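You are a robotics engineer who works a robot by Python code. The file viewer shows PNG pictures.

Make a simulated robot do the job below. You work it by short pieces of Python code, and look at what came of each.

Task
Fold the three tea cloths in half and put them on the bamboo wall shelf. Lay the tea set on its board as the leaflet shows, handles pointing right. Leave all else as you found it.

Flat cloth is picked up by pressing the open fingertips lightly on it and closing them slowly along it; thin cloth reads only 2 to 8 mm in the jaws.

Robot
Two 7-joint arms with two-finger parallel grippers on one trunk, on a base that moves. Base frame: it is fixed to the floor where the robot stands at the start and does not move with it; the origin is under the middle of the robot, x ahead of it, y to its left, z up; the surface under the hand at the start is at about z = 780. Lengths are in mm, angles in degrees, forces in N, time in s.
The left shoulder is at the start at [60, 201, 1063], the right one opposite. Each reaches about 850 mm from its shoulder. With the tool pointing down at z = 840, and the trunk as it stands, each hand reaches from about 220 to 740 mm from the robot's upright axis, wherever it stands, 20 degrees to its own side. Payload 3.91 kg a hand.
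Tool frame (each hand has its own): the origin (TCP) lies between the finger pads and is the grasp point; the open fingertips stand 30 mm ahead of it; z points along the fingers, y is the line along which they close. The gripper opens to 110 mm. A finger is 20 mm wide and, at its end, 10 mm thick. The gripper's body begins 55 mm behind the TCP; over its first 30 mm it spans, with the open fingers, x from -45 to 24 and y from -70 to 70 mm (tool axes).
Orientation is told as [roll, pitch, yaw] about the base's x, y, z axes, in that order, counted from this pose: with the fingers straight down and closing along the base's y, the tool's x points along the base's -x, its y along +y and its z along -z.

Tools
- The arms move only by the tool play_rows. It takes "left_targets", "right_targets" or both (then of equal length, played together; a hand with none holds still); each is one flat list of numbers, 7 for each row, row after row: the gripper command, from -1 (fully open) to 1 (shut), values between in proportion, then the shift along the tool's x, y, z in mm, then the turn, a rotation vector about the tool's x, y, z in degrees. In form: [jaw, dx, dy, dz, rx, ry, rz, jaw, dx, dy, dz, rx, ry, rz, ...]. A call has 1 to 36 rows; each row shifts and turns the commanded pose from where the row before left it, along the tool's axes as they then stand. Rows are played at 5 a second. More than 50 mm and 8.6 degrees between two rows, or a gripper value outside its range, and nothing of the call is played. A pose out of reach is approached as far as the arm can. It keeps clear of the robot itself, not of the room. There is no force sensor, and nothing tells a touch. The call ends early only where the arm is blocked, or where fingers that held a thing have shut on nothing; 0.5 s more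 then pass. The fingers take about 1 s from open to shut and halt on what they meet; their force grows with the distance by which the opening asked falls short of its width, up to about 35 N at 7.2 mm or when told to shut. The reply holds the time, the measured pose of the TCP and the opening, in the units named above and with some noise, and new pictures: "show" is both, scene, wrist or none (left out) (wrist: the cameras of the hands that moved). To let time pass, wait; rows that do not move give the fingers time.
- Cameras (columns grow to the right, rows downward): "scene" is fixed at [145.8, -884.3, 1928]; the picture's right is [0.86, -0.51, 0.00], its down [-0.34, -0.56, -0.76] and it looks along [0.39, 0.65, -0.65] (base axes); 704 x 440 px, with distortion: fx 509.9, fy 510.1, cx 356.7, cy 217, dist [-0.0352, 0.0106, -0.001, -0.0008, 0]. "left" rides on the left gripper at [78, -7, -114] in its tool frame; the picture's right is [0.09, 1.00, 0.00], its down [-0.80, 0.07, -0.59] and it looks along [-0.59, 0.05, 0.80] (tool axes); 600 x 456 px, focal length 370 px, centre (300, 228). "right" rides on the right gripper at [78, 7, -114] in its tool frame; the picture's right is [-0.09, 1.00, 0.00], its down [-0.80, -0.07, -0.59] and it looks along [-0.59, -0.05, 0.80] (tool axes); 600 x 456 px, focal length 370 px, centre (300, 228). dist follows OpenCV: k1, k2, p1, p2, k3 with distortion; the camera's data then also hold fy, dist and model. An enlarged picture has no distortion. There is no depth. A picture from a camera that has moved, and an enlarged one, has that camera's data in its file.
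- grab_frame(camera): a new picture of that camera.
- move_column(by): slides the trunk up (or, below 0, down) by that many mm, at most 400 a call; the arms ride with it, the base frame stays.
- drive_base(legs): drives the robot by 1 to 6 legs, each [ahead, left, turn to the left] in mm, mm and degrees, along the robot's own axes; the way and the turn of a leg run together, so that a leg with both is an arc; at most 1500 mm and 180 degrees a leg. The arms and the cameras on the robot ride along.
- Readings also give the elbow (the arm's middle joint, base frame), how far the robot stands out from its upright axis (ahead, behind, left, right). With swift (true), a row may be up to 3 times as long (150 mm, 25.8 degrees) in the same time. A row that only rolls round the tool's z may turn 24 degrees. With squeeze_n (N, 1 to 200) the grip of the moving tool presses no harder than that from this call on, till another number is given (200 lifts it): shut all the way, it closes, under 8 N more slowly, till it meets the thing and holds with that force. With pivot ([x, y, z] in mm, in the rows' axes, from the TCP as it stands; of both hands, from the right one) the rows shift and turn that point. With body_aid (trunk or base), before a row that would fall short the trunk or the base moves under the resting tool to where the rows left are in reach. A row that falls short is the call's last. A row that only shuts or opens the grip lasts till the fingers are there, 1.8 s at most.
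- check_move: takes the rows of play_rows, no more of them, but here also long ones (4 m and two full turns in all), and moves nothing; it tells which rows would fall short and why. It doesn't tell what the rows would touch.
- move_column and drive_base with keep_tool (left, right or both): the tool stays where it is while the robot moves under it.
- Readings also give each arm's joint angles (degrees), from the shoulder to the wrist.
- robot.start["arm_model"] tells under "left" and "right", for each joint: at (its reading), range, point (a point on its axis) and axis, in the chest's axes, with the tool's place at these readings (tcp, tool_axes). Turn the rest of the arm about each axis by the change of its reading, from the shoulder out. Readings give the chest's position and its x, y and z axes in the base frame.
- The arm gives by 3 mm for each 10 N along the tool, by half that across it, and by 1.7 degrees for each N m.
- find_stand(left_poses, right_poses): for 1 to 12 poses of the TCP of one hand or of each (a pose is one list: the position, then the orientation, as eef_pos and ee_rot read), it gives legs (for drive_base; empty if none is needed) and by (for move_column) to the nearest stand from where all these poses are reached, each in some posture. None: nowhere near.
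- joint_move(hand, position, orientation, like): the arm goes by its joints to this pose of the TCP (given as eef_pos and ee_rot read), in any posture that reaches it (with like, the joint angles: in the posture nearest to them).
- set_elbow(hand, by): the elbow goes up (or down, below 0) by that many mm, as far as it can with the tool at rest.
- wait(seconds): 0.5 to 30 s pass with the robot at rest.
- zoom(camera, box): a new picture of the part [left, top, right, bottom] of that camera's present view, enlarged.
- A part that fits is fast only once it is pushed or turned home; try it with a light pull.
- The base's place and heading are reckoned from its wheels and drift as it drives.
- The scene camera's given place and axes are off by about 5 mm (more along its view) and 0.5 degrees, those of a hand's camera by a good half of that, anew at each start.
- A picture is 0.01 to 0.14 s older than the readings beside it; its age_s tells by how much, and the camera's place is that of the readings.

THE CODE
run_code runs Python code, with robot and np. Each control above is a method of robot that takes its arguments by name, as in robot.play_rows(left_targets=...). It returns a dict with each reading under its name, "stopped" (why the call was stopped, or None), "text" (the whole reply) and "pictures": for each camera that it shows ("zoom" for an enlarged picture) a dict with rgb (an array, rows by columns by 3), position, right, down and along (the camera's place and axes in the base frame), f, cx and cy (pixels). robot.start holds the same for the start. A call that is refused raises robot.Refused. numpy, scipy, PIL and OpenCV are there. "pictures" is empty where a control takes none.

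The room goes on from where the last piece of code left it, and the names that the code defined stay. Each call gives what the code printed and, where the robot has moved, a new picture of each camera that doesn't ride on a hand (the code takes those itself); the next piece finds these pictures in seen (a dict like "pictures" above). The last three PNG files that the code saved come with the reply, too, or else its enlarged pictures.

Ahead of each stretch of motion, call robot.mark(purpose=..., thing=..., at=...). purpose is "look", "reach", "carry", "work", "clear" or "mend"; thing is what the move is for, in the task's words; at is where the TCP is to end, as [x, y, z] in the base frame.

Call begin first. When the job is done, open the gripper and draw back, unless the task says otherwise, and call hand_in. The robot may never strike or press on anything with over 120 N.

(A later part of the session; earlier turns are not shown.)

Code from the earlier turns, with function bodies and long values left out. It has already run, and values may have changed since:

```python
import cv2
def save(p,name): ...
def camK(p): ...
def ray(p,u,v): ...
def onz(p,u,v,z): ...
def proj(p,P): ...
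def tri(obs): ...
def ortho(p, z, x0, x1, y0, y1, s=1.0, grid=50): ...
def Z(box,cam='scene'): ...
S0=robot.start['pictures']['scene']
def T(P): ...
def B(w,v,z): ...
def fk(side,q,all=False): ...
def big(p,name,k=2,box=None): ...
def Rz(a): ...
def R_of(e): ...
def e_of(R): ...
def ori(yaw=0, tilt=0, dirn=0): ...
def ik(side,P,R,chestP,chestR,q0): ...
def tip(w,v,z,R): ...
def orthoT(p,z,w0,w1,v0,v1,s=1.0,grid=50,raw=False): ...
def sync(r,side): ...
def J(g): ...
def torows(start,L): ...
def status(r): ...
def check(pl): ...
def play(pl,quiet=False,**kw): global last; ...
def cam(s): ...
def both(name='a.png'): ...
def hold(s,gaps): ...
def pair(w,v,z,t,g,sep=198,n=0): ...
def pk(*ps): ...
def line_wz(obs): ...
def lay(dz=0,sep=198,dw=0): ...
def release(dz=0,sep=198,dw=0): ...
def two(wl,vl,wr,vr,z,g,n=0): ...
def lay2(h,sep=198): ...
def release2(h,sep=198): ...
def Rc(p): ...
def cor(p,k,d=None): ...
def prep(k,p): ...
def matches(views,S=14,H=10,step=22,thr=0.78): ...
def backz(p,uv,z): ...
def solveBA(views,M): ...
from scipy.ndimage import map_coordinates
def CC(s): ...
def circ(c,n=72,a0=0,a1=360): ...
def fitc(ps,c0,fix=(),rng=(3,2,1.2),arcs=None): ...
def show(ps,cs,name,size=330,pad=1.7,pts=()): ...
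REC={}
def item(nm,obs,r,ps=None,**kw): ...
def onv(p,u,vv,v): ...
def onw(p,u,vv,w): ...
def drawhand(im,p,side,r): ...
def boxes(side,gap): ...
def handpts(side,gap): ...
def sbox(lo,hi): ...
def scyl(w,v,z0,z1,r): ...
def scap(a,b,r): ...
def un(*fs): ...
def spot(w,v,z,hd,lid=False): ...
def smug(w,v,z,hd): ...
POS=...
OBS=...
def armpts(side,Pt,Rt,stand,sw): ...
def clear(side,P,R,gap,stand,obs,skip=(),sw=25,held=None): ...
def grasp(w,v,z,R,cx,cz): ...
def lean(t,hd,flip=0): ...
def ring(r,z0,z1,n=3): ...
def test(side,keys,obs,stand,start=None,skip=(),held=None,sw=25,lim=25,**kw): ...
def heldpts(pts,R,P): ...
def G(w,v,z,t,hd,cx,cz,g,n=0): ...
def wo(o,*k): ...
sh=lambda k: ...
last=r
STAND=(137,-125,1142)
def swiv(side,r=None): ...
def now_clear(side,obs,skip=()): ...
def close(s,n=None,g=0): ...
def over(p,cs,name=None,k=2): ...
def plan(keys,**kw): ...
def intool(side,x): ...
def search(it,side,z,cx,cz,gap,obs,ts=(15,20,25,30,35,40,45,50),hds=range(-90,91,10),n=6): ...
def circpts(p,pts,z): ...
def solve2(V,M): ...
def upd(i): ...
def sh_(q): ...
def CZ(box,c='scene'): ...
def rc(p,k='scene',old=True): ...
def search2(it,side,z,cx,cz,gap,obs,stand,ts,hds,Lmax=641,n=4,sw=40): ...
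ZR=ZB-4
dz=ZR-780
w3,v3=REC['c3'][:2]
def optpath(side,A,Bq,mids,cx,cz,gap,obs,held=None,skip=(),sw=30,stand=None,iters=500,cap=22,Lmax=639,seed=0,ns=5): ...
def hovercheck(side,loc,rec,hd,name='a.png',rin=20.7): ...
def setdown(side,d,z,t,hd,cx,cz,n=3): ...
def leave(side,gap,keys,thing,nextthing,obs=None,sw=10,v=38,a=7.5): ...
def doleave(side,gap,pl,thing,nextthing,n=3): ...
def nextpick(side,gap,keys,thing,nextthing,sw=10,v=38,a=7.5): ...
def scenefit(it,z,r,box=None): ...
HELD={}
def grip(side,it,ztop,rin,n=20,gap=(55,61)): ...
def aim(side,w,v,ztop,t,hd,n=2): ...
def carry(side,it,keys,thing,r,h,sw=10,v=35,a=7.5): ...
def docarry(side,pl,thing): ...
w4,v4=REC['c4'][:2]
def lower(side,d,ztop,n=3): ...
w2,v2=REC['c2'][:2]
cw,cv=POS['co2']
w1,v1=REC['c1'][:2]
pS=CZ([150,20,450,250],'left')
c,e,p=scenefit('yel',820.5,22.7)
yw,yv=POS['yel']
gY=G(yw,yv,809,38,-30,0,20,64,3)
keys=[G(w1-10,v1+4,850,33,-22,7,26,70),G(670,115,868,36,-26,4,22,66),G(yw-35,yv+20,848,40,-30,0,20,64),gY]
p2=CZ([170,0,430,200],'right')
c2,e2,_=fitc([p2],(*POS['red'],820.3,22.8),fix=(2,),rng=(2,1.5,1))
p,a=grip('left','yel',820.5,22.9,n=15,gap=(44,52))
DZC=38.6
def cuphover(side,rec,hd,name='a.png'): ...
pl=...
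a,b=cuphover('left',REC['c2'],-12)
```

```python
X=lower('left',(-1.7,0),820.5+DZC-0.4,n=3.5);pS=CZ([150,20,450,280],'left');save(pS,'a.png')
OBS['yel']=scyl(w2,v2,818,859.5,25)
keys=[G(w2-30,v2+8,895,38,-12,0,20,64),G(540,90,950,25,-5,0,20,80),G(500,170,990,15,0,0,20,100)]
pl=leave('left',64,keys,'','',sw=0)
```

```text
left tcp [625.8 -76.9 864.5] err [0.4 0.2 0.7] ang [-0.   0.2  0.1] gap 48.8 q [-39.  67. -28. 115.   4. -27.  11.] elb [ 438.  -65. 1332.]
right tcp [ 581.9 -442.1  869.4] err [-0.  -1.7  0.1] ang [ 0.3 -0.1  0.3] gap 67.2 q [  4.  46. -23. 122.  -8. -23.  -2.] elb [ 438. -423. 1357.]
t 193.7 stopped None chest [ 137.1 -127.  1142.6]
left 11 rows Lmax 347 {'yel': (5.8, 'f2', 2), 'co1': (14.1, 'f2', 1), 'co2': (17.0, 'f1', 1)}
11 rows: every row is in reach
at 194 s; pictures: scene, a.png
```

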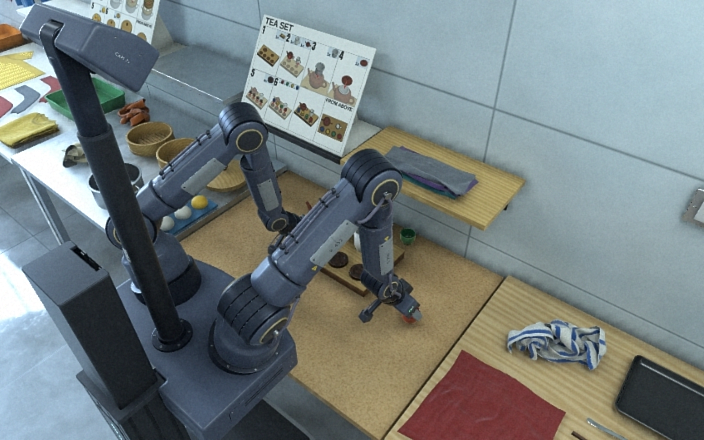

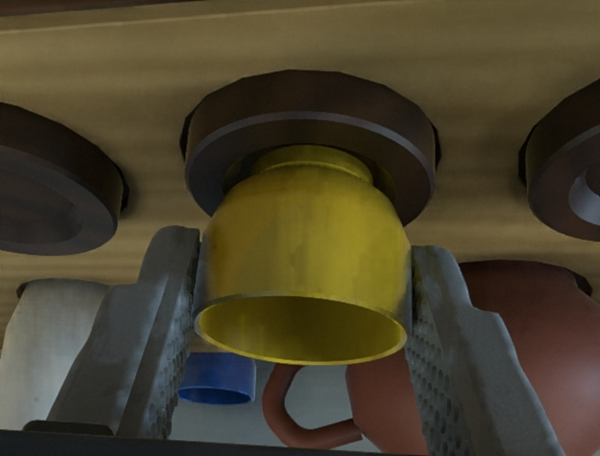

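```python
keys=[G(w2-30,v2+8,895,38,-12,0,20,64),G(550,70,945,32,-20,0,20,85),G(510,150,975,25,-30,0,20,110)]
pl=leave('left',64,keys,'','',sw=0)
robot.mark(purpose='clear',thing='yellow cup',at=keys[-1][0].tolist());play({'left':hold('left',[64])+pl['left']},quiet=True)
def cupfit(p,it):
    # outer and inner rim together
    best=None
    for dw in np.arange(-3,3.1,.5):
        for dv in np.arange(-3,3.1,.5):
            s=0
            for r_ in (22.9,24.7):
                uv0=proj(p,circ((POS[it][0]+dw,POS[it][1]+dv,820.3,r_-.35),60));uv1=proj(p,circ((POS[it][0]+dw,POS[it][1]+dv,820.3,r_+.35),60))
                f=lambda uv:np.stack([map_coordinates(p['rgb'][...,ch].astype(float),[uv[:,1],uv[:,0]],order=1,mode='nearest') for ch in range(3)],-1)
                s+=np.sqrt(np.linalg.norm(f(uv0)-f(uv1),axis=1)).mean()
            if best is None or s>best[0]: best=(s,POS[it][0]+dw,POS[it][1]+dv)
    return np.array([best[1],best[2],820.3,22.9])
p2=CZ([170,0,430,200],'right');c=cupfit(p2,'red');print(c,POS['red']);POS['red']=tuple(c[:2]);rw,rv=POS['red']
gR=G(rw,rv,809,30,-10,0,20,64,3)
test('right',[gR],OBS,STAND,v=25,lim=20)
robot.mark(purpose='reach',thing='red cup',at=gR[0].tolist());play(plan({'right':[gR]},v=25),quiet=True)
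def gripcup(side,it):
    close(side,15);assert 44<last[side+'_finger_gap']<52
    p=CZ([150,20,450,280],side);a=cupfit(p,it);print('in hand',a)
    P=np.array(last[side+'_eef_pos']);R=R_of(last[side+'_ee_rot']);HELD[side]=(B(*a[:3])-P)@R;return p,a
p,a=gripcup('right','red');over(p,[a,(*a[:3],24.7),(*a[:2],780,15.3)],'b.png',k=1.5)
pl=carry('right','red',[G(rw,rv+3,850,30,-10,0,20,0,2),G(622,-370,882,30,-3,0,20,0),G(w4-3,v4-25,876,30,6,0,20,0),aim('right',w4,v4,820.3+DZC+16,30,8)],'cup',25,41,sw=0)
docarry('right',pl,'red cup');a,b=cuphover('right',REC['c4'],8)
```

```text
left 11 rows Lmax 347 {'yel': (6.0, 'f2', 2), 'co1': (13.8, 'f2', 1), 'co2': (16.8, 'f1', 1), 'coA': (19.9, 'f2', 1)}
11 rows: every row is in reach
[ 611.8 -443.6  820.3   22.9] (611.8, -445.1)
right 5 rows Lmax 348 {'red': (5.5, 'f2', 5), 'table': (14.8, 'f1', 5)}
left tcp [502.7 153.5 992.7] err [-0.  -0.7 -0.4] ang [ 0.   0.1 -0.1] gap 110.0 q [ 65.  17.  47. 132. -39.  16. -21.] elb [ 236.  270. 1416.]
right tcp [ 602.3 -442.6  826.6] err [ 0.3 -0.8  0.3] ang [ 0.1  0.2 -0. ] gap 48.5 q [  6.  55. -22. 115.  -8. -24.  -1.] elb [ 470. -422. 1316.]
t 201.2 stopped None chest [ 137.  -125.7 1142.5]
in hand [ 612.8 -444.1  820.3   22.9]
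right 12 rows Lmax 347 {'coB': (10.7, 'held', 12)}
12 rows: every row is in reach
left tcp [502.7 154.  992.6] err [-0.  -0.2 -0.5] ang [-0.1  0.1 -0. ] gap 110.0 q [ 65.  17.  47. 132. -39.  16. -21.] elb [ 236.  270. 1416.]
right tcp [ 628.6 -246.   881.5] err [-0.1 -0.4  0.3] ang [-0.   0.1 -0.1] gap 48.5 q [-26.  56. -24. 116.   6. -15.  -2.] elb [ 447. -276. 1362.]
t 204.1 stopped None chest [ 136.9 -125.1 1142.5]
held pred [ 639.1 -244.2  875.2] seen [ 638.8 -244.2  875.2   22.9] 0.07 target [ 639.2 -243.8  813.8   31.7] seen [ 640.6 -243.8  824.1   20.8] 0.08
at 204 s; pictures: scene, b.png, a.png
```

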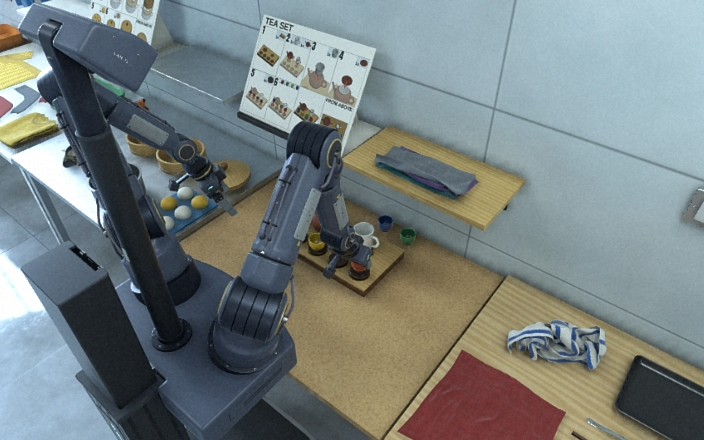

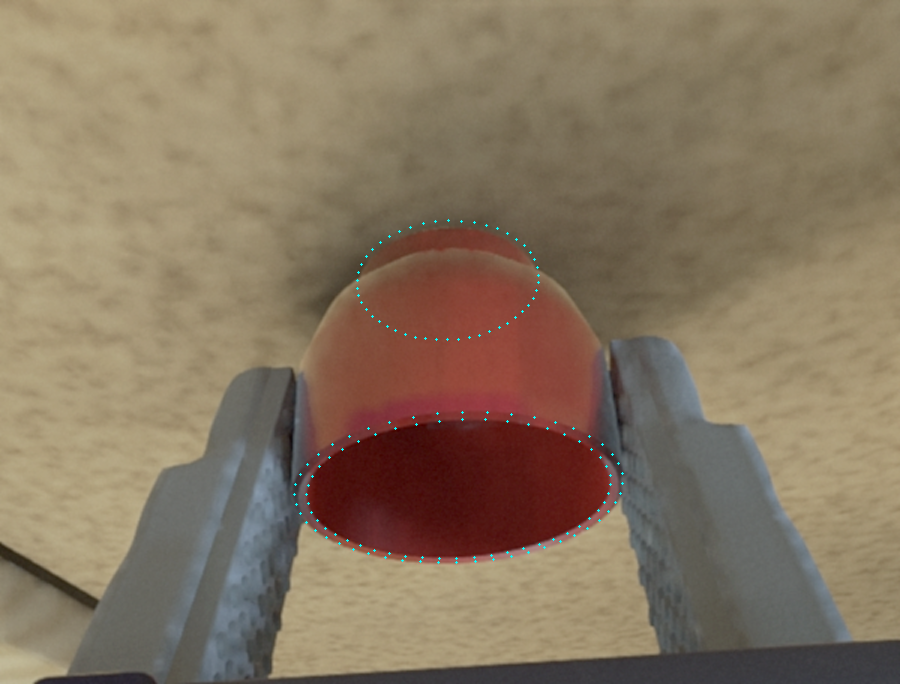

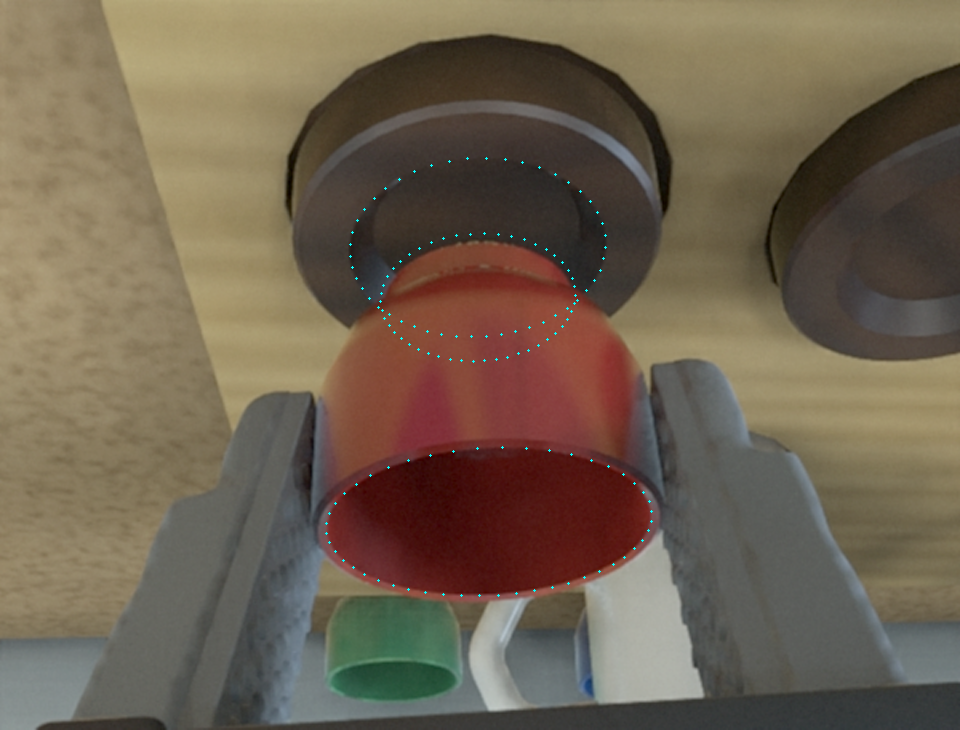

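```python
X=lower('right',(1.0,0.3),820.3+DZC-0.4,n=3.5);pS=CZ([150,20,450,280],'right')
OBS['red']=scyl(w4,v4,818,859.5,25)
u,v_=proj(cor(S0,'scene'),B(850,-215,810));p=CZ([u-35,v_-22,u+35,v_+22])
for it in ('green','blue'):
    c=cupfit(p,it);print(it,c,POS[it]);POS[it]=tuple(c[:2])
save(np.hstack([pS['rgb'][:442],over(p,[(*POS['green'],820.3,24.7),(*POS['blue'],820.3,24.7)],k=1)]),'a.png')
gw,gv=POS['green']
ob={k:OBS[k] for k in ('shelf','wall','board','pot','mug','blue','brk','red')}
XG=optpath('right',(w4-12,v4-3,890,32,8),(gw-14,gv-8,830,42,28),[(720,-290,890,42,20),(810,-295,860,48,26)],0,20,64,ob,iters=1000,sw=0)
gG=G(gw,gv,809,40,28,0,20,64,2.5)
keys=[G(*x,0,20,64) for x in XG]+[gG]
pl=leave('right',64,keys,'','',sw=0)
```

```text
left tcp [502.6 154.1 992.6] err [-0.1 -0.1 -0.5] ang [-0.1  0.1 -0. ] gap 110.0 q [ 65.  17.  47. 132. -39.  16. -21.] elb [ 236.  270. 1416.]
right tcp [ 630.  -245.1  865.4] err [0.3 0.2 0.6] ang [-0.   0.1 -0.1] gap 48.5 q [-25.  59. -23. 114.   6. -17.  -2.] elb [ 458. -273. 1348.]
t 205.4 stopped None chest [ 136.9 -125.1 1142.6]
green [ 867.  -262.2  820.3   22.9] (866, -263.20000000000005)
blue [ 873.  -168.6  820.3   22.9] (873, -169.6)
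[11.8 10.4 11.9]
[ 627.2 -246.8  890.    32.     8. ]
[ 725.4 -303.6  904.2   40.9   16.8]
[ 818.8 -303.2  856.4   49.8   24.7]
[ 853.  -270.2  830.    42.    28. ]
right 13 rows Lmax 566 {'red': (4.2, 'f1', 2), 'green': (6.6, 'f2', 12), 'shelf': (12.8, 'arm', 10), 'table': (14.4, 'f1', 13), 'coB': (14.5, 'f1', 1), 'mug': (18.3, 'f1', 6), 'coA': (18.9, 'f1', 1)}
13 rows: every row is in reach
at 205 s; pictures: scene, a.png
```

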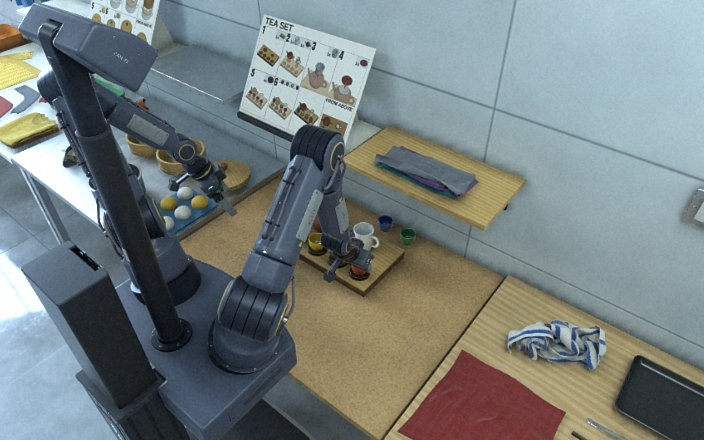

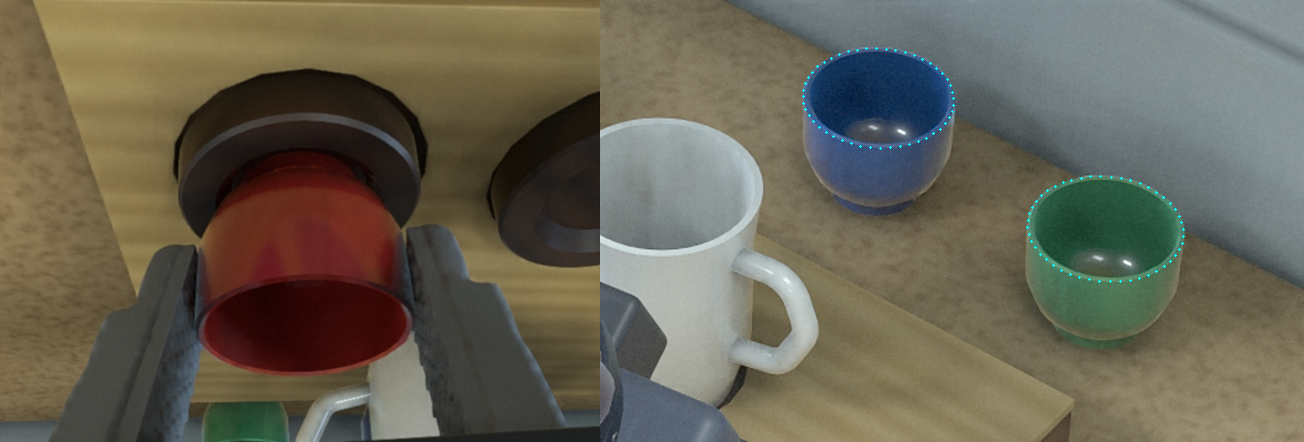

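```python
tG,hG=46,30
XG=optpath('right',(w4-12,v4-3,894,32,8),(gw-14,gv-8,826,48,hG),[XG[1],(818,-303,852,53,27)],0,20,64,ob,iters=1000,sw=0)
gG=G(gw,gv,809,tG,hG,0,20,64,2.5)
keys=[G(*XG[0],0,20,64,2)]+[G(*x,0,20,64) for x in XG[1:]]+[gG]
pl=leave('right',64,keys,'','',sw=0)
```

```text
[12.   9.4  6.9]
[ 627.2 -246.8  894.    32.     8. ]
[ 728.9 -304.3  898.1   38.8   19.1]
[ 820.  -302.1  864.5   45.2   28.1]
[ 853.  -270.2  826.    48.    30. ]
right 14 rows Lmax 559 {'red': (6.5, 'f1', 2), 'green': (6.6, 'f2', 12), 'coB': (12.8, 'f1', 1), 'table': (14.4, 'f1', 14), 'board': (16.0, 'f1b', 13), 'mug': (17.0, 'body', 13), 'coA': (17.5, 'f1', 1)}
14 rows: every row is in reach
at 205 s; pictures: scene
```

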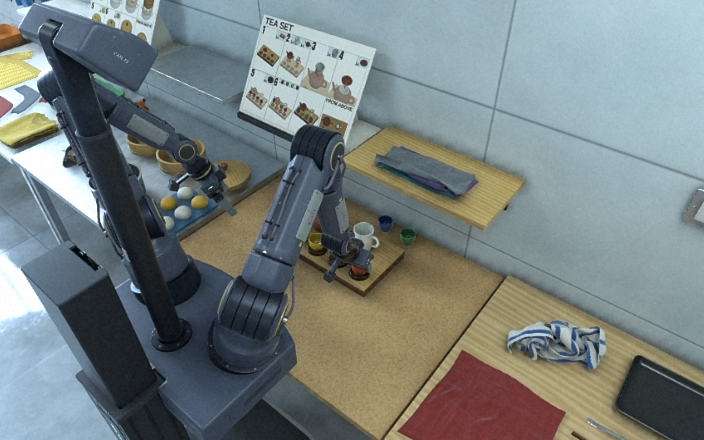

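```python
nextpick('right',64,keys,'red cup','green cup',sw=0)
p=CZ([150,20,450,280],'right');over(p,[(gw,gv,820.3,24.7)],'a.png',k=1)
hc=heldpts(ring(25,8,41,2).tolist()+ring(16,0,0,1).tolist()+np.array([gw,gv,780]),gG[1],gG[0])
ob={k:OBS[k] for k in ('shelf','wall','board','pot','mug','blue','brk','red','yel')}
XC=optpath('right',(gw-3,gv-3,822,tG+1,hG),(w3-3,v3-10,880,tG,8),[(830,-290,865,50,28),(730,-295,905,46,20),(650,-230,915,tG,12)],0,20,50,ob,held=hc,iters=1500,sw=0)
```

```text
right 14 rows Lmax 559 {'red': (6.5, 'f1', 2), 'green': (6.6, 'f2', 12), 'coB': (12.8, 'f1', 1), 'table': (14.4, 'f1', 14), 'board': (16.0, 'f1b', 13), 'mug': (17.0, 'body', 13), 'coA': (17.5, 'f1', 1)}
14 rows: every row is in reach
left tcp [502.7 153.5 992.6] err [-0.  -0.7 -0.5] ang [ 0.   0.1 -0. ] gap 110.0 q [ 66.  17.  47. 132. -39.  16. -21.] elb [ 236.  270. 1416.]
right tcp [ 855.2 -270.1  823.1] err [ 0.7 -0.7  0.2] ang [ 0.2 -0.1 -0.1] gap 64.5 q [ 20.  80.  24.  61. -40.   6. -22.] elb [ 507. -457. 1159.]
t 209.7 stopped None chest [ 137.4 -125.6 1142.5]
right swivel 46 L 559 [('green', (6.4, 'f1')), ('table', (14.6, 'f2')), ('board', (17.0, 'f1b')), ('mug', (18.1, 'body'))]
[ 6.  10.7  9.   8.8]
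[ 864.  -265.2  822.    47.    30. ]
[ 823.7 -285.4  875.3   47.7   26.6]
[ 728.2 -267.2  928.6   46.9   18.9]
[ 657.7 -200.9  926.7   46.2   11.6]
[ 635.8 -172.   880.    46.     8. ]
at 210 s; pictures: scene, a.png
```

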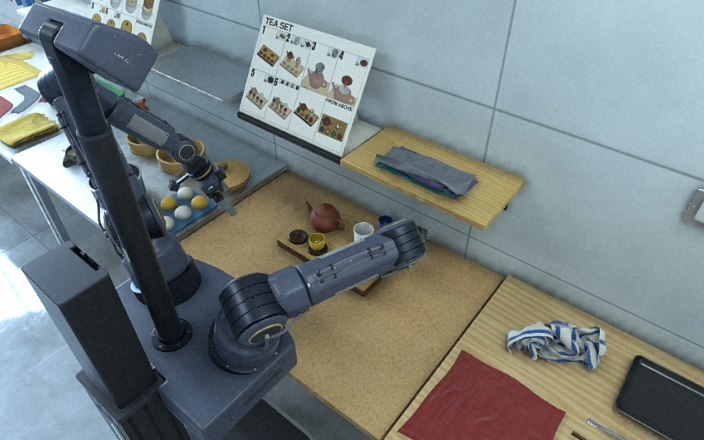

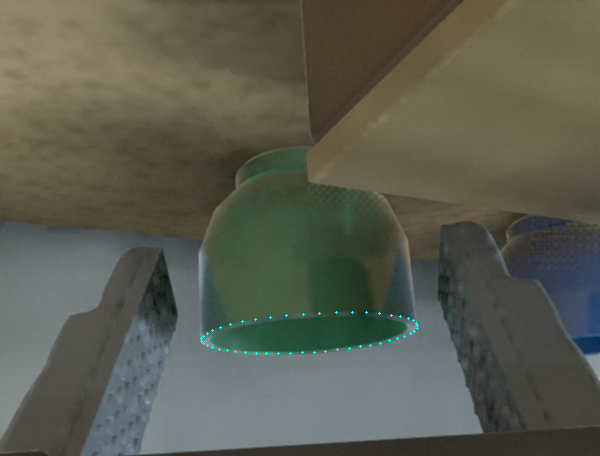

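```python
def gripcup2(side,it):
    close(side,15);assert 44<last[side+'_finger_gap']<52
    P=np.array(last[side+'_eef_pos']);R=R_of(last[side+'_ee_rot']);x=(B(*POS[it],820.3)-P)@R;print('in hand',x);x[1]=0;HELD[side]=x
gripcup2('right','green')
pl=carry('right','green',[G(*XC[0],0,20,0,1.5)]+[G(*x,0,20,0) for x in XC[1:]]+[aim('right',w3,v3,820.3+DZC+16,tG,6)],'cup',25,41,sw=0,v=32)
docarry('right',pl,'green cup');a,b=cuphover('right',REC['c3'],6)
```

```text
left tcp [502.7 153.5 992.6] err [-0.  -0.7 -0.5] ang [ 0.   0.1 -0.1] gap 110.0 q [ 66.  17.  47. 132. -39.  16. -21.] elb [ 236.  270. 1416.]
right tcp [ 854.4 -270.   823.5] err [-0.1 -0.6  0.6] ang [-0.   0.1 -0.1] gap 49.0 q [ 20.  80.  24.  62. -40.   6. -21.] elb [ 507. -456. 1161.]
t 211.2 stopped None chest [ 137.4 -125.6 1142.5]
in hand [-8.   0.5 12.9]
right 17 rows Lmax 558 {'coA': (11.1, 'held', 17), 'mug': (13.1, 'held', 11), 'red': (14.0, 'f2', 14), 'board': (16.1, 'held', 4)}
17 rows: every row is in reach
left tcp [502.7 154.5 992.6] err [ 0.1  0.3 -0.5] ang [-0.1  0.1 -0. ] gap 110.0 q [ 66.  17.  47. 132. -38.  16. -21.] elb [ 236.  270. 1416.]
right tcp [ 624.6 -164.1  879. ] err [ 0.6 -0.5  0.9] ang [-0.2  0.   0.2] gap 49.0 q [-34.  66. -16. 117.  26. -41.  -9.] elb [ 451. -214. 1332.]
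t 214.7 stopped None chest [ 136.9 -124.6 1142. ]
held pred [ 639.4 -162.5  875.8] seen [ 638.4 -162.8  875.8   22.9] 0.12 target [ 638.8 -162.   813.8   31.8] seen [ 638.4 -160.5  824.1   20.8] 0.1
at 215 s; pictures: scene, a.png
```

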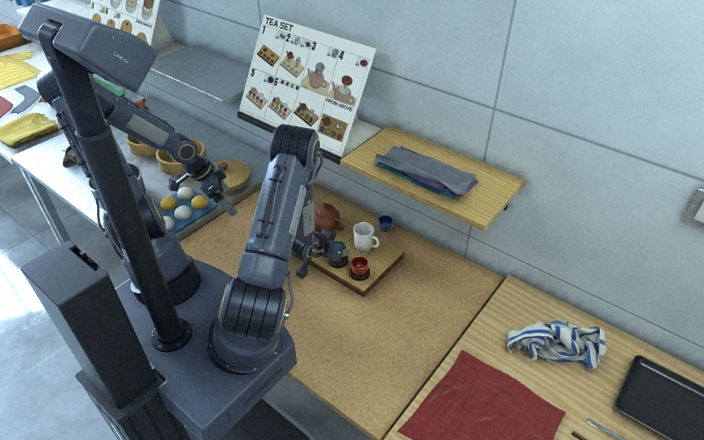

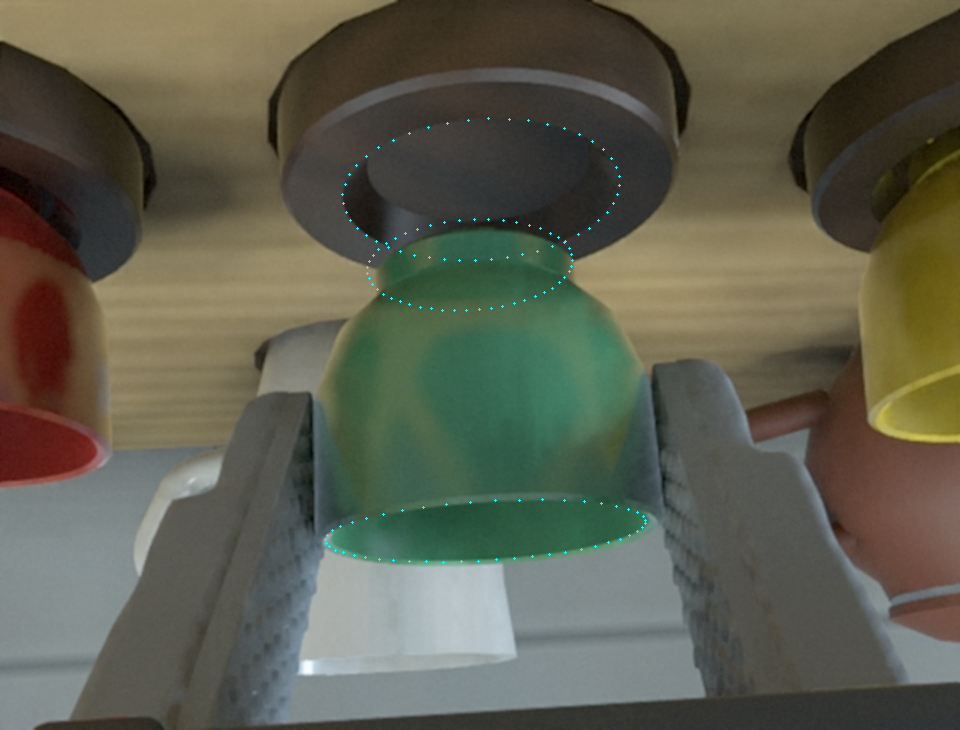

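```python
X=lower('right',(-0.7,1.5),820.3+DZC-0.4,n=3.5);save(CZ([150,20,450,280],'right'),'a.png')
OBS['green']=scyl(w3,v3,818,859.5,25)
search2('blue','right',809,0,20,62,OBS,STAND,range(36,56,2),range(44,72,2),Lmax=634,sw=0)
```

```text
left tcp [502.7 154.5 992.7] err [ 0.   0.2 -0.4] ang [-0.1  0.1 -0. ] gap 110.0 q [ 66.  17.  47. 132. -38.  16. -21.] elb [ 236.  270. 1416.]
right tcp [ 624.2 -162.2  862.5] err [ 0.8 -0.2  0.8] ang [-0.2  0.   0.4] gap 49.0 q [-33.  69. -15. 116.  25. -43.  -8.] elb [ 459. -210. 1316.]
t 215.9 stopped None chest [ 136.8 -124.7 1142.1]
blue right (137, -125, 1142)
    (40, 58, 621, [('wall', (11.8, 'f2')), ('mug', (14.2, 'body')), ('shelf', (14.4, 'arm')), ('board', (18.5, 'f1b')), ('stack', (42.6, 'arm'))])
    (38, 58, 624, [('wall', (11.8, 'f2')), ('shelf', (12.0, 'arm')), ('mug', (14.2, 'body')), ('board', (19.0, 'f1b')), ('stack', (39.7, 'arm'))])
    (42, 58, 620, [('wall', (11.7, 'f2')), ('mug', (14.2, 'body')), ('shelf', (17.0, 'arm')), ('board', (17.2, 'cam')), ('stack', (45.9, 'arm'))])
    (44, 58, 618, [('board', (11.6, 'cam')), ('wall', (11.7, 'f2')), ('mug', (14.2, 'body')), ('shelf', (19.9, 'arm')), ('table', (45.4, 'cam'))])
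at 216 s; pictures: scene, a.png
```

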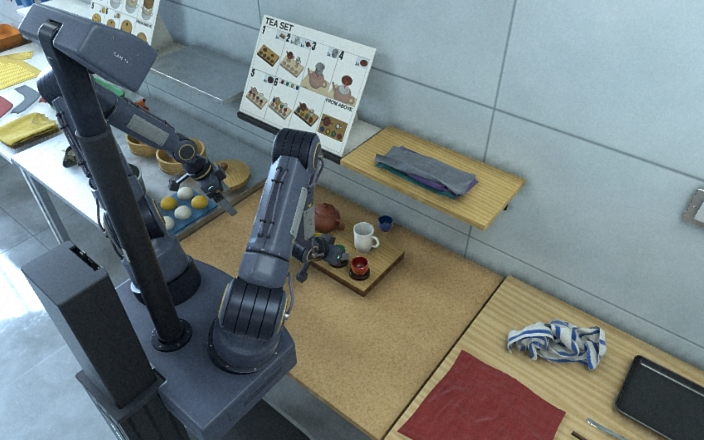

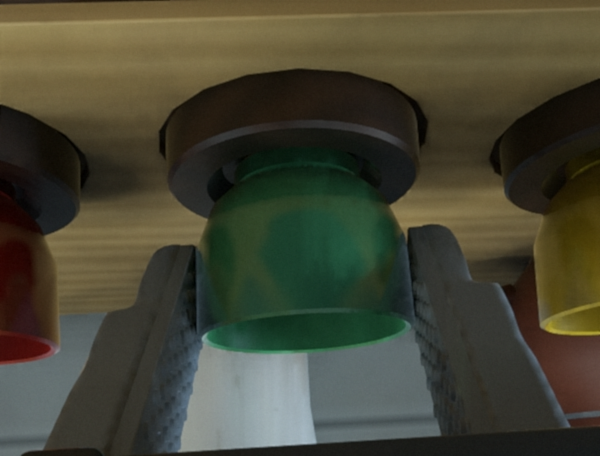

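```python
uw,uv_=POS['blue'];tB,hB=43,59
ob={k:OBS[k] for k in ('table','shelf','wall','board','pot','mug','blue','brk','red','yel','green')}
gBl=G(uw,uv_,809,tB,hB,0,20,62,2)
obin=wo(ob,'blue');obin['blue']=lambda P:OBS['blue'](P)+12
XB=optpath('right',(w3-14,v3-2,895,46,6),(uw,uv_,809,tB,hB),[(720,-280,910,46,20),(830,-280,865,52,42),(860,-195,830,50,58)],0,20,62,obin,iters=2500,sw=0,ns=7,skip=('table',))
keys=[G(*XB[0],0,20,64,2)]+[G(*x,0,20,62) for x in XB[1:-1]]+[gBl[:3]+(3,)]
pl=leave('right',64,keys,'','',sw=0,v=32,a=6.5)
hc=heldpts(ring(25,8,41,2).tolist()+ring(16,0,0,1).tolist()+np.array([uw,uv_,780]),gBl[1],gBl[0])
XD=optpath('right',(uw,uv_,815,tB+1,hB),(w1-3,v1-8,885,tB,18),[(865,-190,850,56,58),(815,-230,910,62,48),(700,-170,945,52,32),(640,-60,920,45,22)],0,20,50,wo(ob,'blue','table'),held=hc,iters=3000,sw=0,ns=7)
```

```text
[21.2 11.7  8.3 33. ]
[ 624.8 -164.   895.    46.     6. ]
[ 748.3 -265.8  932.7   55.7   31.5]
[ 829.1 -262.6  873.4   64.7   51.5]
[ 858.6 -198.4  840.    54.9   64.4]
[ 873.  -168.6  809.    43.    59. ]
right 19 rows Lmax 621 {'blue': (5.5, 'f2', 19), 'green': (5.6, 'f2', 1), 'red': (9.9, 'f2b', 1), 'yel': (10.3, 'f1b', 1), 'wall': (11.6, 'f2', 19), 'coA': (12.5, 'f2', 1), 'board': (14.2, 'cam', 18), 'table': (14.4, 'f1', 19), 'co1': (15.6, 'f1', 1), 'mug': (15.7, 'body', 19), 'coB': (16.8, 'f2', 1), 'shelf': (17.7, 'arm', 17)}
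19 rows: every row is in reach
[12.7  8.1 10.2 10.1  8.2]
[ 873.  -168.6  815.    44.    59. ]
[ 860.2 -223.8  856.    63.4   64. ]
[ 824.6 -191.6  917.4   69.    50.6]
[ 760.4 -114.9  933.9   60.2   39.6]
[679.4 -55.2 933.3  51.7  28.7]
[634.8  -6.1 885.   43.   18. ]
at 216 s; pictures: scene
```

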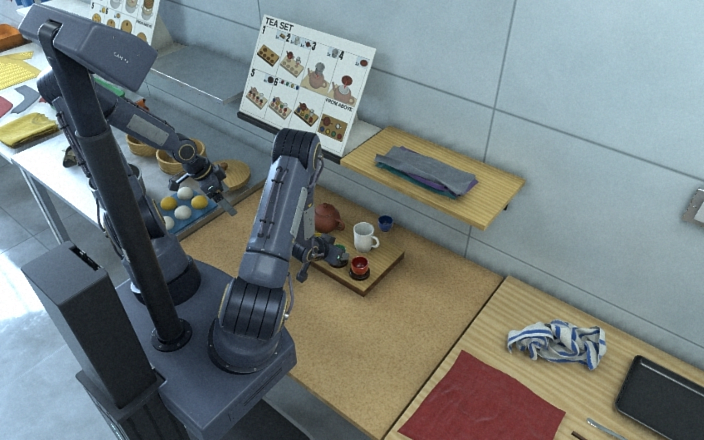

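```python
nextpick('right',64,keys,'green cup','blue cup',sw=0,v=32,a=6.5)
p=CZ([150,20,450,280],'right');over(p,[(uw,uv_,820.3,24.7)],'a.png',k=1)
```

```text
right 19 rows Lmax 621 {'blue': (5.5, 'f2', 19), 'green': (5.6, 'f2', 1), 'red': (9.9, 'f2b', 1), 'yel': (10.3, 'f1b', 1), 'wall': (11.6, 'f2', 19), 'coA': (12.5, 'f2', 1), 'board': (14.2, 'cam', 18), 'table': (14.4, 'f1', 19), 'co1': (15.6, 'f1', 1), 'mug': (15.7, 'body', 19), 'coB': (16.8, 'f2', 1), 'shelf': (17.7, 'arm', 17)}
19 rows: every row is in reach
left tcp [502.8 154.1 992.7] err [ 0.1 -0.1 -0.4] ang [-0.1  0.1 -0. ] gap 110.0 q [ 66.  17.  47. 132. -38.  16. -21.] elb [ 235.  270. 1416.]
right tcp [ 866.6 -180.5  824.1] err [ 0.6 -0.2  0.5] ang [-0.  -0.1 -0.1] gap 61.0 q [  -3.   90.  -21.   35. -124.  -44.   86.] elb [ 533. -310. 1149.]
t 220.9 stopped None chest [ 137.6 -125.1 1142.5]
right swivel -1 L 621 [('blue', (5.3, 'f1')), ('wall', (11.4, 'f2')), ('table', (14.7, 'f1')), ('board', (14.8, 'cam'))]
at 221 s; pictures: scene, a.png
```

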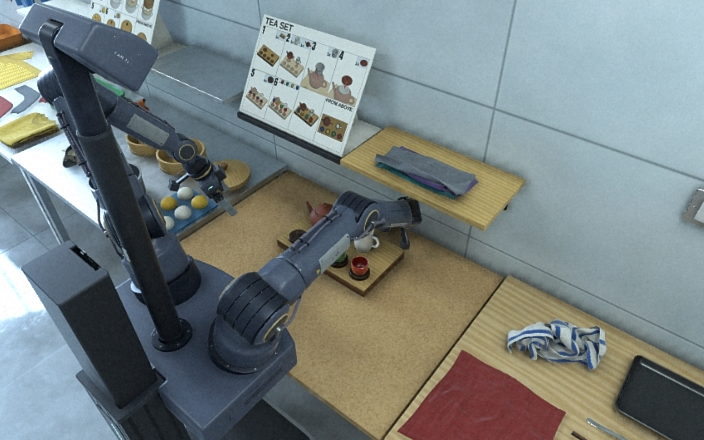

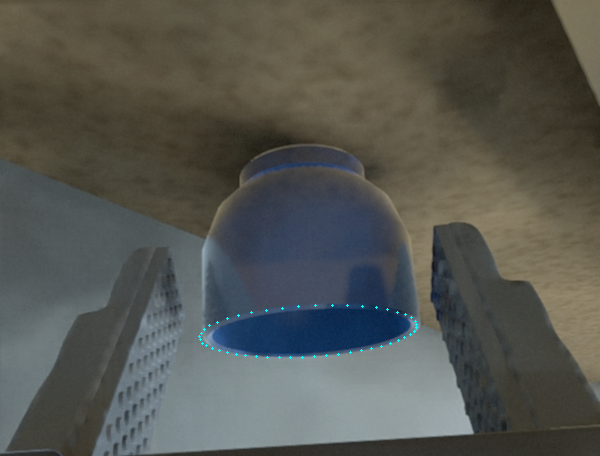

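```python
gripcup2('right','blue')
pl=carry('right','blue',[G(*XD[0],0,20,0,1.2)]+[G(*x,0,20,0) for x in XD[1:]]+[aim('right',w1,v1,820.3+DZC+16,tB,16)],'cup',25,41,sw=0,v=30,a=6)
```

```text
left tcp [502.9 154.1 992.6] err [ 0.2 -0.2 -0.5] ang [-0.1  0.1 -0. ] gap 110.0 q [ 66.  17.  47. 132. -38.  16. -21.] elb [ 235.  270. 1416.]
right tcp [ 867.  -180.8  823.8] err [ 1.  -0.5  0.2] ang [-0.  -0.2 -0.2] gap 49.0 q [  -3.   90.  -21.   34. -124.  -44.   86.] elb [ 533. -310. 1148.]
t 222.4 stopped None chest [ 137.6 -125.1 1142.5]
in hand [-7.5  1.2 11.8]
right 21 rows Lmax 621 {'co2': (10.7, 'held', 21), 'yel': (14.2, 'f2b', 21), 'pot': (14.7, 'held', 16), 'board': (14.8, 'cam', 1), 'mug': (15.7, 'body', 1), 'wall': (16.7, 'f2', 1), 'shelf': (16.8, 'arm', 3)}
21 rows: every row is in reach
at 222 s; pictures: scene
```

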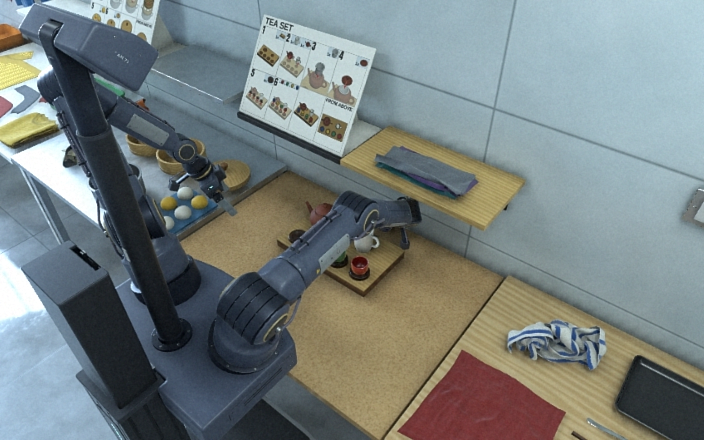

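```python
docarry('right',pl,'blue cup');a,b=cuphover('right',REC['c1'],16)
```

```text
left tcp [502.6 154.5 992.8] err [-0.1  0.3 -0.3] ang [-0.1  0.1 -0. ] gap 110.0 q [ 65.  17.  47. 132. -39.  16. -21.] elb [ 236.  270. 1416.]
right tcp [625.   -3.  878.5] err [ 0.2 -1.2  0.1] ang [-0.1 -0.   0.3] gap 49.0 q [-54.  75. -20.  99.  45. -22. -17.] elb [ 387. -110. 1316.]
t 227.1 stopped None chest [ 136.7 -124.2 1142.7]
held pred [637.9   0.8 875. ] seen [636.1  -0.2 875.   22.9] 0.16 target [637.8   1.9 813.8  31.7] seen [636.4   2.6 824.1  20.8] 0.08
at 227 s; pictures: scene, a.png
```

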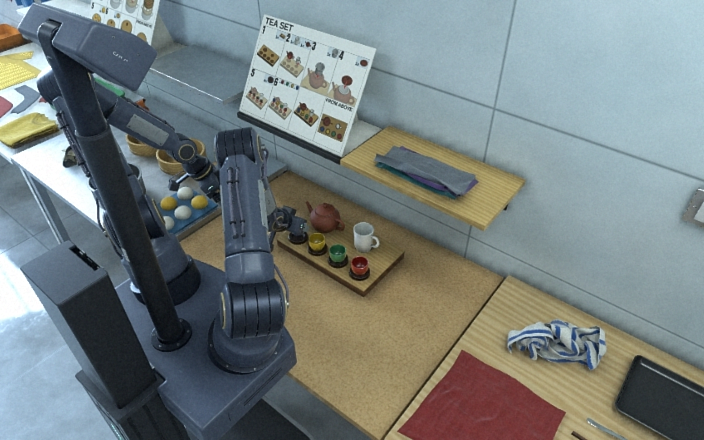

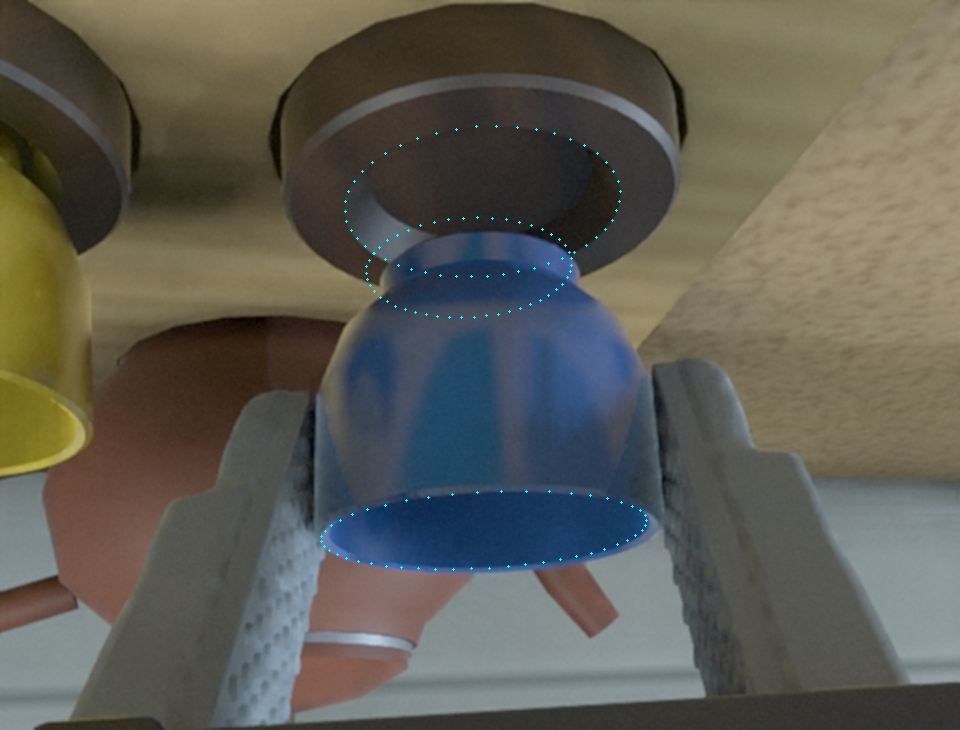

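```python
X=lower('right',(-1.0,1.0),820.3+DZC-0.4,n=3.5);save(CZ([150,20,450,280],'right'),'a.png')
OBS['blue']=scyl(w1,v1,818,859.5,25)
keys=[G(w1-30,v1-8,895,43,16,0,20,64,2),G(560,-60,945,34,10,0,20,85),G(520,-125,985,22,0,0,20,110)]
pl=leave('right',64,keys,'','',sw=0)
```

```text
left tcp [502.6 154.5 992.8] err [-0.1  0.3 -0.3] ang [-0.1  0.1 -0. ] gap 110.0 q [ 65.  17.  47. 132. -39.  16. -21.] elb [ 236.  270. 1416.]
right tcp [624.6  -1.4 863.1] err [ 0.8 -0.6  1.1] ang [-0.1 -0.1 -0.2] gap 49.0 q [-54.  77. -19.  97.  45. -23. -17.] elb [ 392. -104. 1303.]
t 228.3 stopped None chest [ 136.7 -124.3 1142.7]
right 9 rows Lmax 427 {'blue': (5.8, 'f2', 1), 'yel': (7.1, 'f2b', 1), 'co2': (12.1, 'f2', 1), 'co1': (17.5, 'f2', 1)}
9 rows: every row is in reach
at 228 s; pictures: scene, a.png
```

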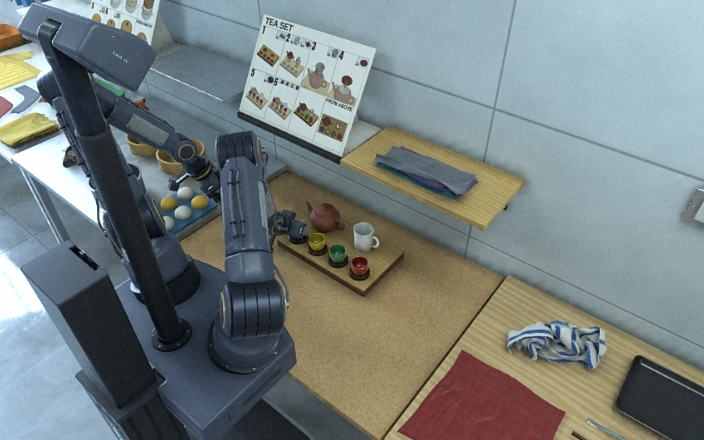

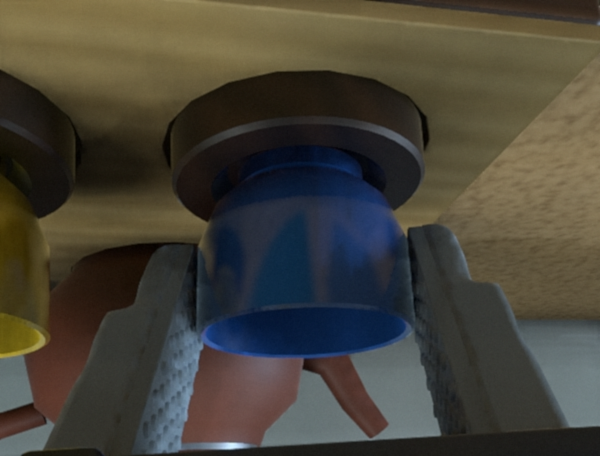

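```python
robot.mark(purpose='clear',thing='blue cup',at=keys[-1][0].tolist());play({'right':hold('right',[64])+pl['right']})
fl,fr=CC('left'),CC('right');save(np.hstack([fl['rgb'][::-1,::-1],fr['rgb'][::-1,::-1]]),'a.png')
fb=CZ([272,190,412,300]);save(fb,'b.png');fs=CZ([365,130,490,210]);big(fs,'c.png',1.6)
```

```text
left tcp [502.7 155.  993. ] err [ 0.   0.8 -0.1] ang [-0.1  0.1 -0. ] gap 110.0 q [ 65.  17.  47. 132. -39.  17. -21.] elb [ 237.  271. 1416.]
right tcp [ 512.4 -125.1 1004.5] err [-0.1 -0.1  1. ] ang [-0.  -0.  -0.2] gap 109.8 q [-90.  62. -65. 122.  56.  29. -10.] elb [ 195. -101. 1393.]
t 231.1 stopped None chest [ 136.1 -124.3 1142.7]
at 231 s; pictures: scene, a.png, b.png, c.png
```

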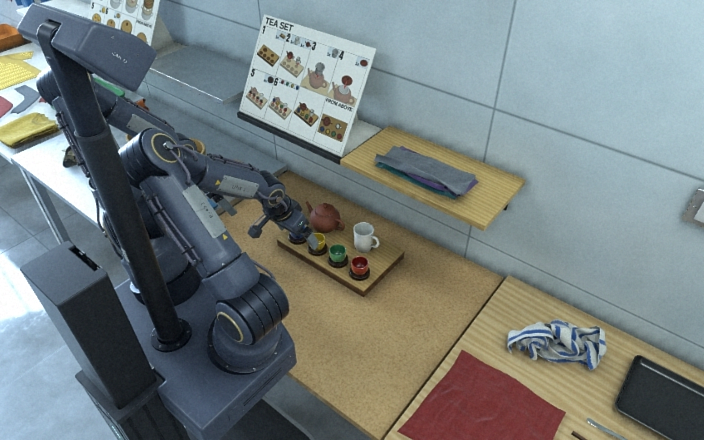

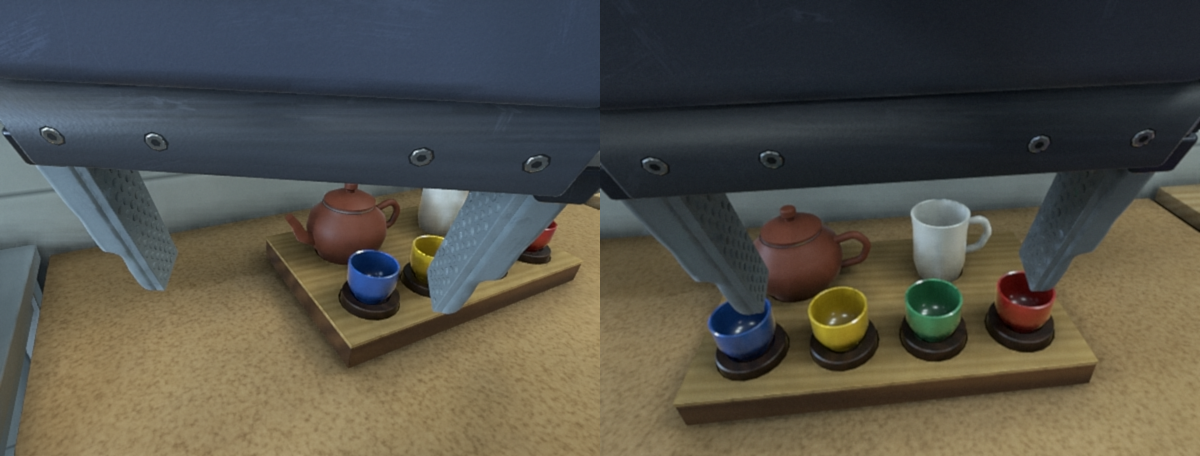

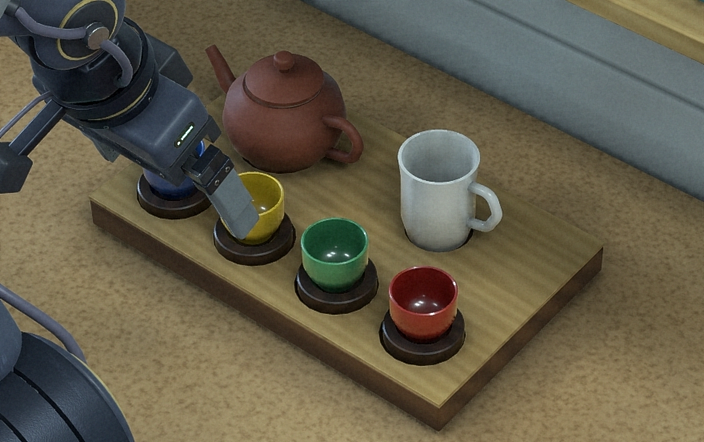

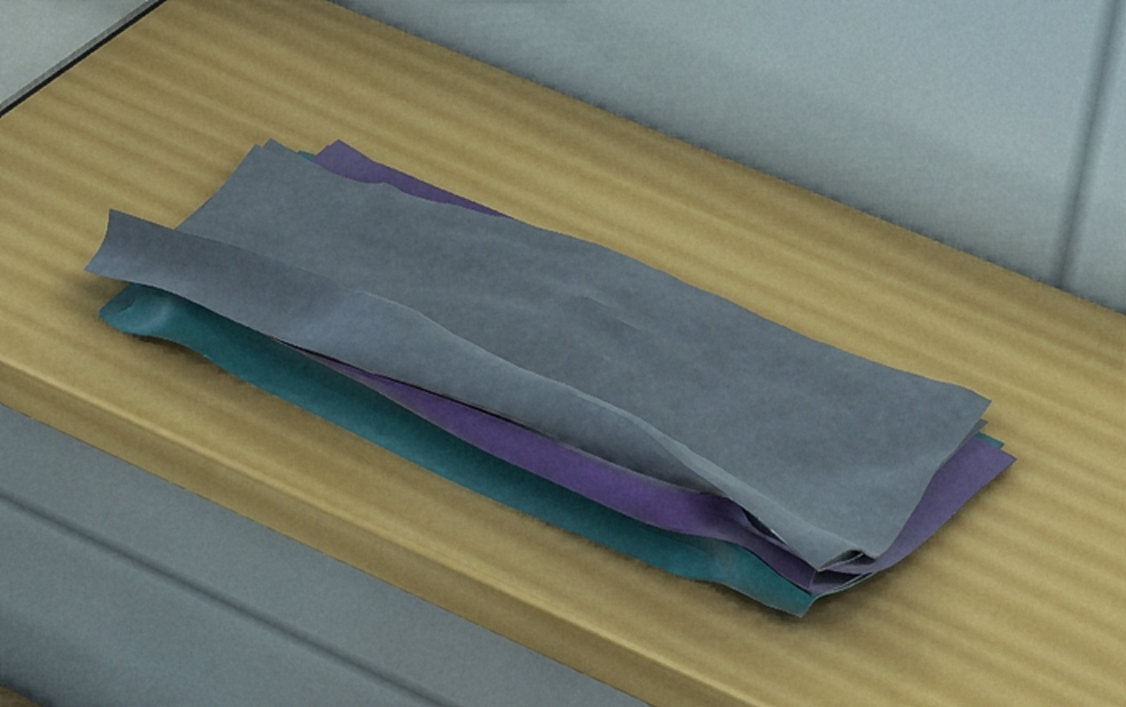

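```python
hz=CZ([130,130,470,340],'right');rows=[]
for it,rec in (('yel','c2'),('green','c3'),('red','c4')):
    c,e,n=fitc([fb,hz],(*REC[rec][:2],858.9,22.9),rng=(1.5,1));print(it,c,e,'recess',REC[rec][:2])
c,e,n=fitc([fl,fr],(*REC['c1'][:2],858.9,22.9),rng=(1.5,1));print('blue',c,e,REC['c1'][:2])
m,e,n=fitc([fb,hz],(735.3,-185.8,888,29.8),rng=(1.5,1));print('jug',m,e)
def flip(u,v): return 599-u,455-v
h,e=tri([(fb,498,212),(fr,*flip(388,231))]);h=T(h);print('jug handle',h,np.degrees(np.arctan2(h[1]-m[1],h[0]-m[0])),e)
h,e=tri([(fb,358,145),(fr,*flip(267,247))]);h=T(h);print('pot handle',h,np.degrees(np.arctan2(h[1]+27,h[0]-735)),e)
s,e=tri([(fb,212,48),(fl,*flip(290,216))]);s=T(s);print('spout',s,np.degrees(np.arctan2(-27-s[1],735-s[0])),e)
k,e=tri([(fb,284,57),(fr,*flip(188,209))]);print('knob',T(k),e)
now_=robot.grab_frame(camera='scene')['pictures']['scene']
d=np.abs(cv2.GaussianBlur(now_['rgb'],(0,0),1.2).astype(int)-cv2.GaussianBlur(S0['rgb'],(0,0),1.2).astype(int)).max(2)
save(np.vstack([np.hstack([S0['rgb'],now_['rgb']]),np.hstack([np.repeat(np.clip(d*4,0,255).astype(np.uint8)[...,None],3,2),Z([300,85,365,150])['rgb'][:440]])]),'a.png')
```

```text
yel [637.5 -79.3 859.4  22.8] 0.1 recess [638.3 -80.1]
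green [ 638.4 -161.7  859.6   22.9] 0.14 recess [ 638.8 -162. ]
red [ 639.7 -244.4  859.6   22.8] 0.2 recess [ 639.2 -243.8]
blue [637.5   2.5 859.3  22.6] 0.21 [637.8   1.9]
jug [ 735.5 -185.4  888.9   29.7] 0.21
jug handle [ 737.3 -239.2  859.7] -88.09327126282464 [array([-0.1,  1.2]), array([0.4, 0.7])]
pot handle [ 735.5 -104.4  852. ] -89.63124206478038 [array([0.1, 2.1]), array([0.8, 1.3])]
spout [735.7  49.2 874. ] -90.50017583496398 [array([ 0. , -0.1]), array([-0.1, -0.1])]
knob [736.9 -28.9 903.1] [array([0.2, 0.6]), array([0.4, 0.3])]
at 231 s; pictures: a.png
```

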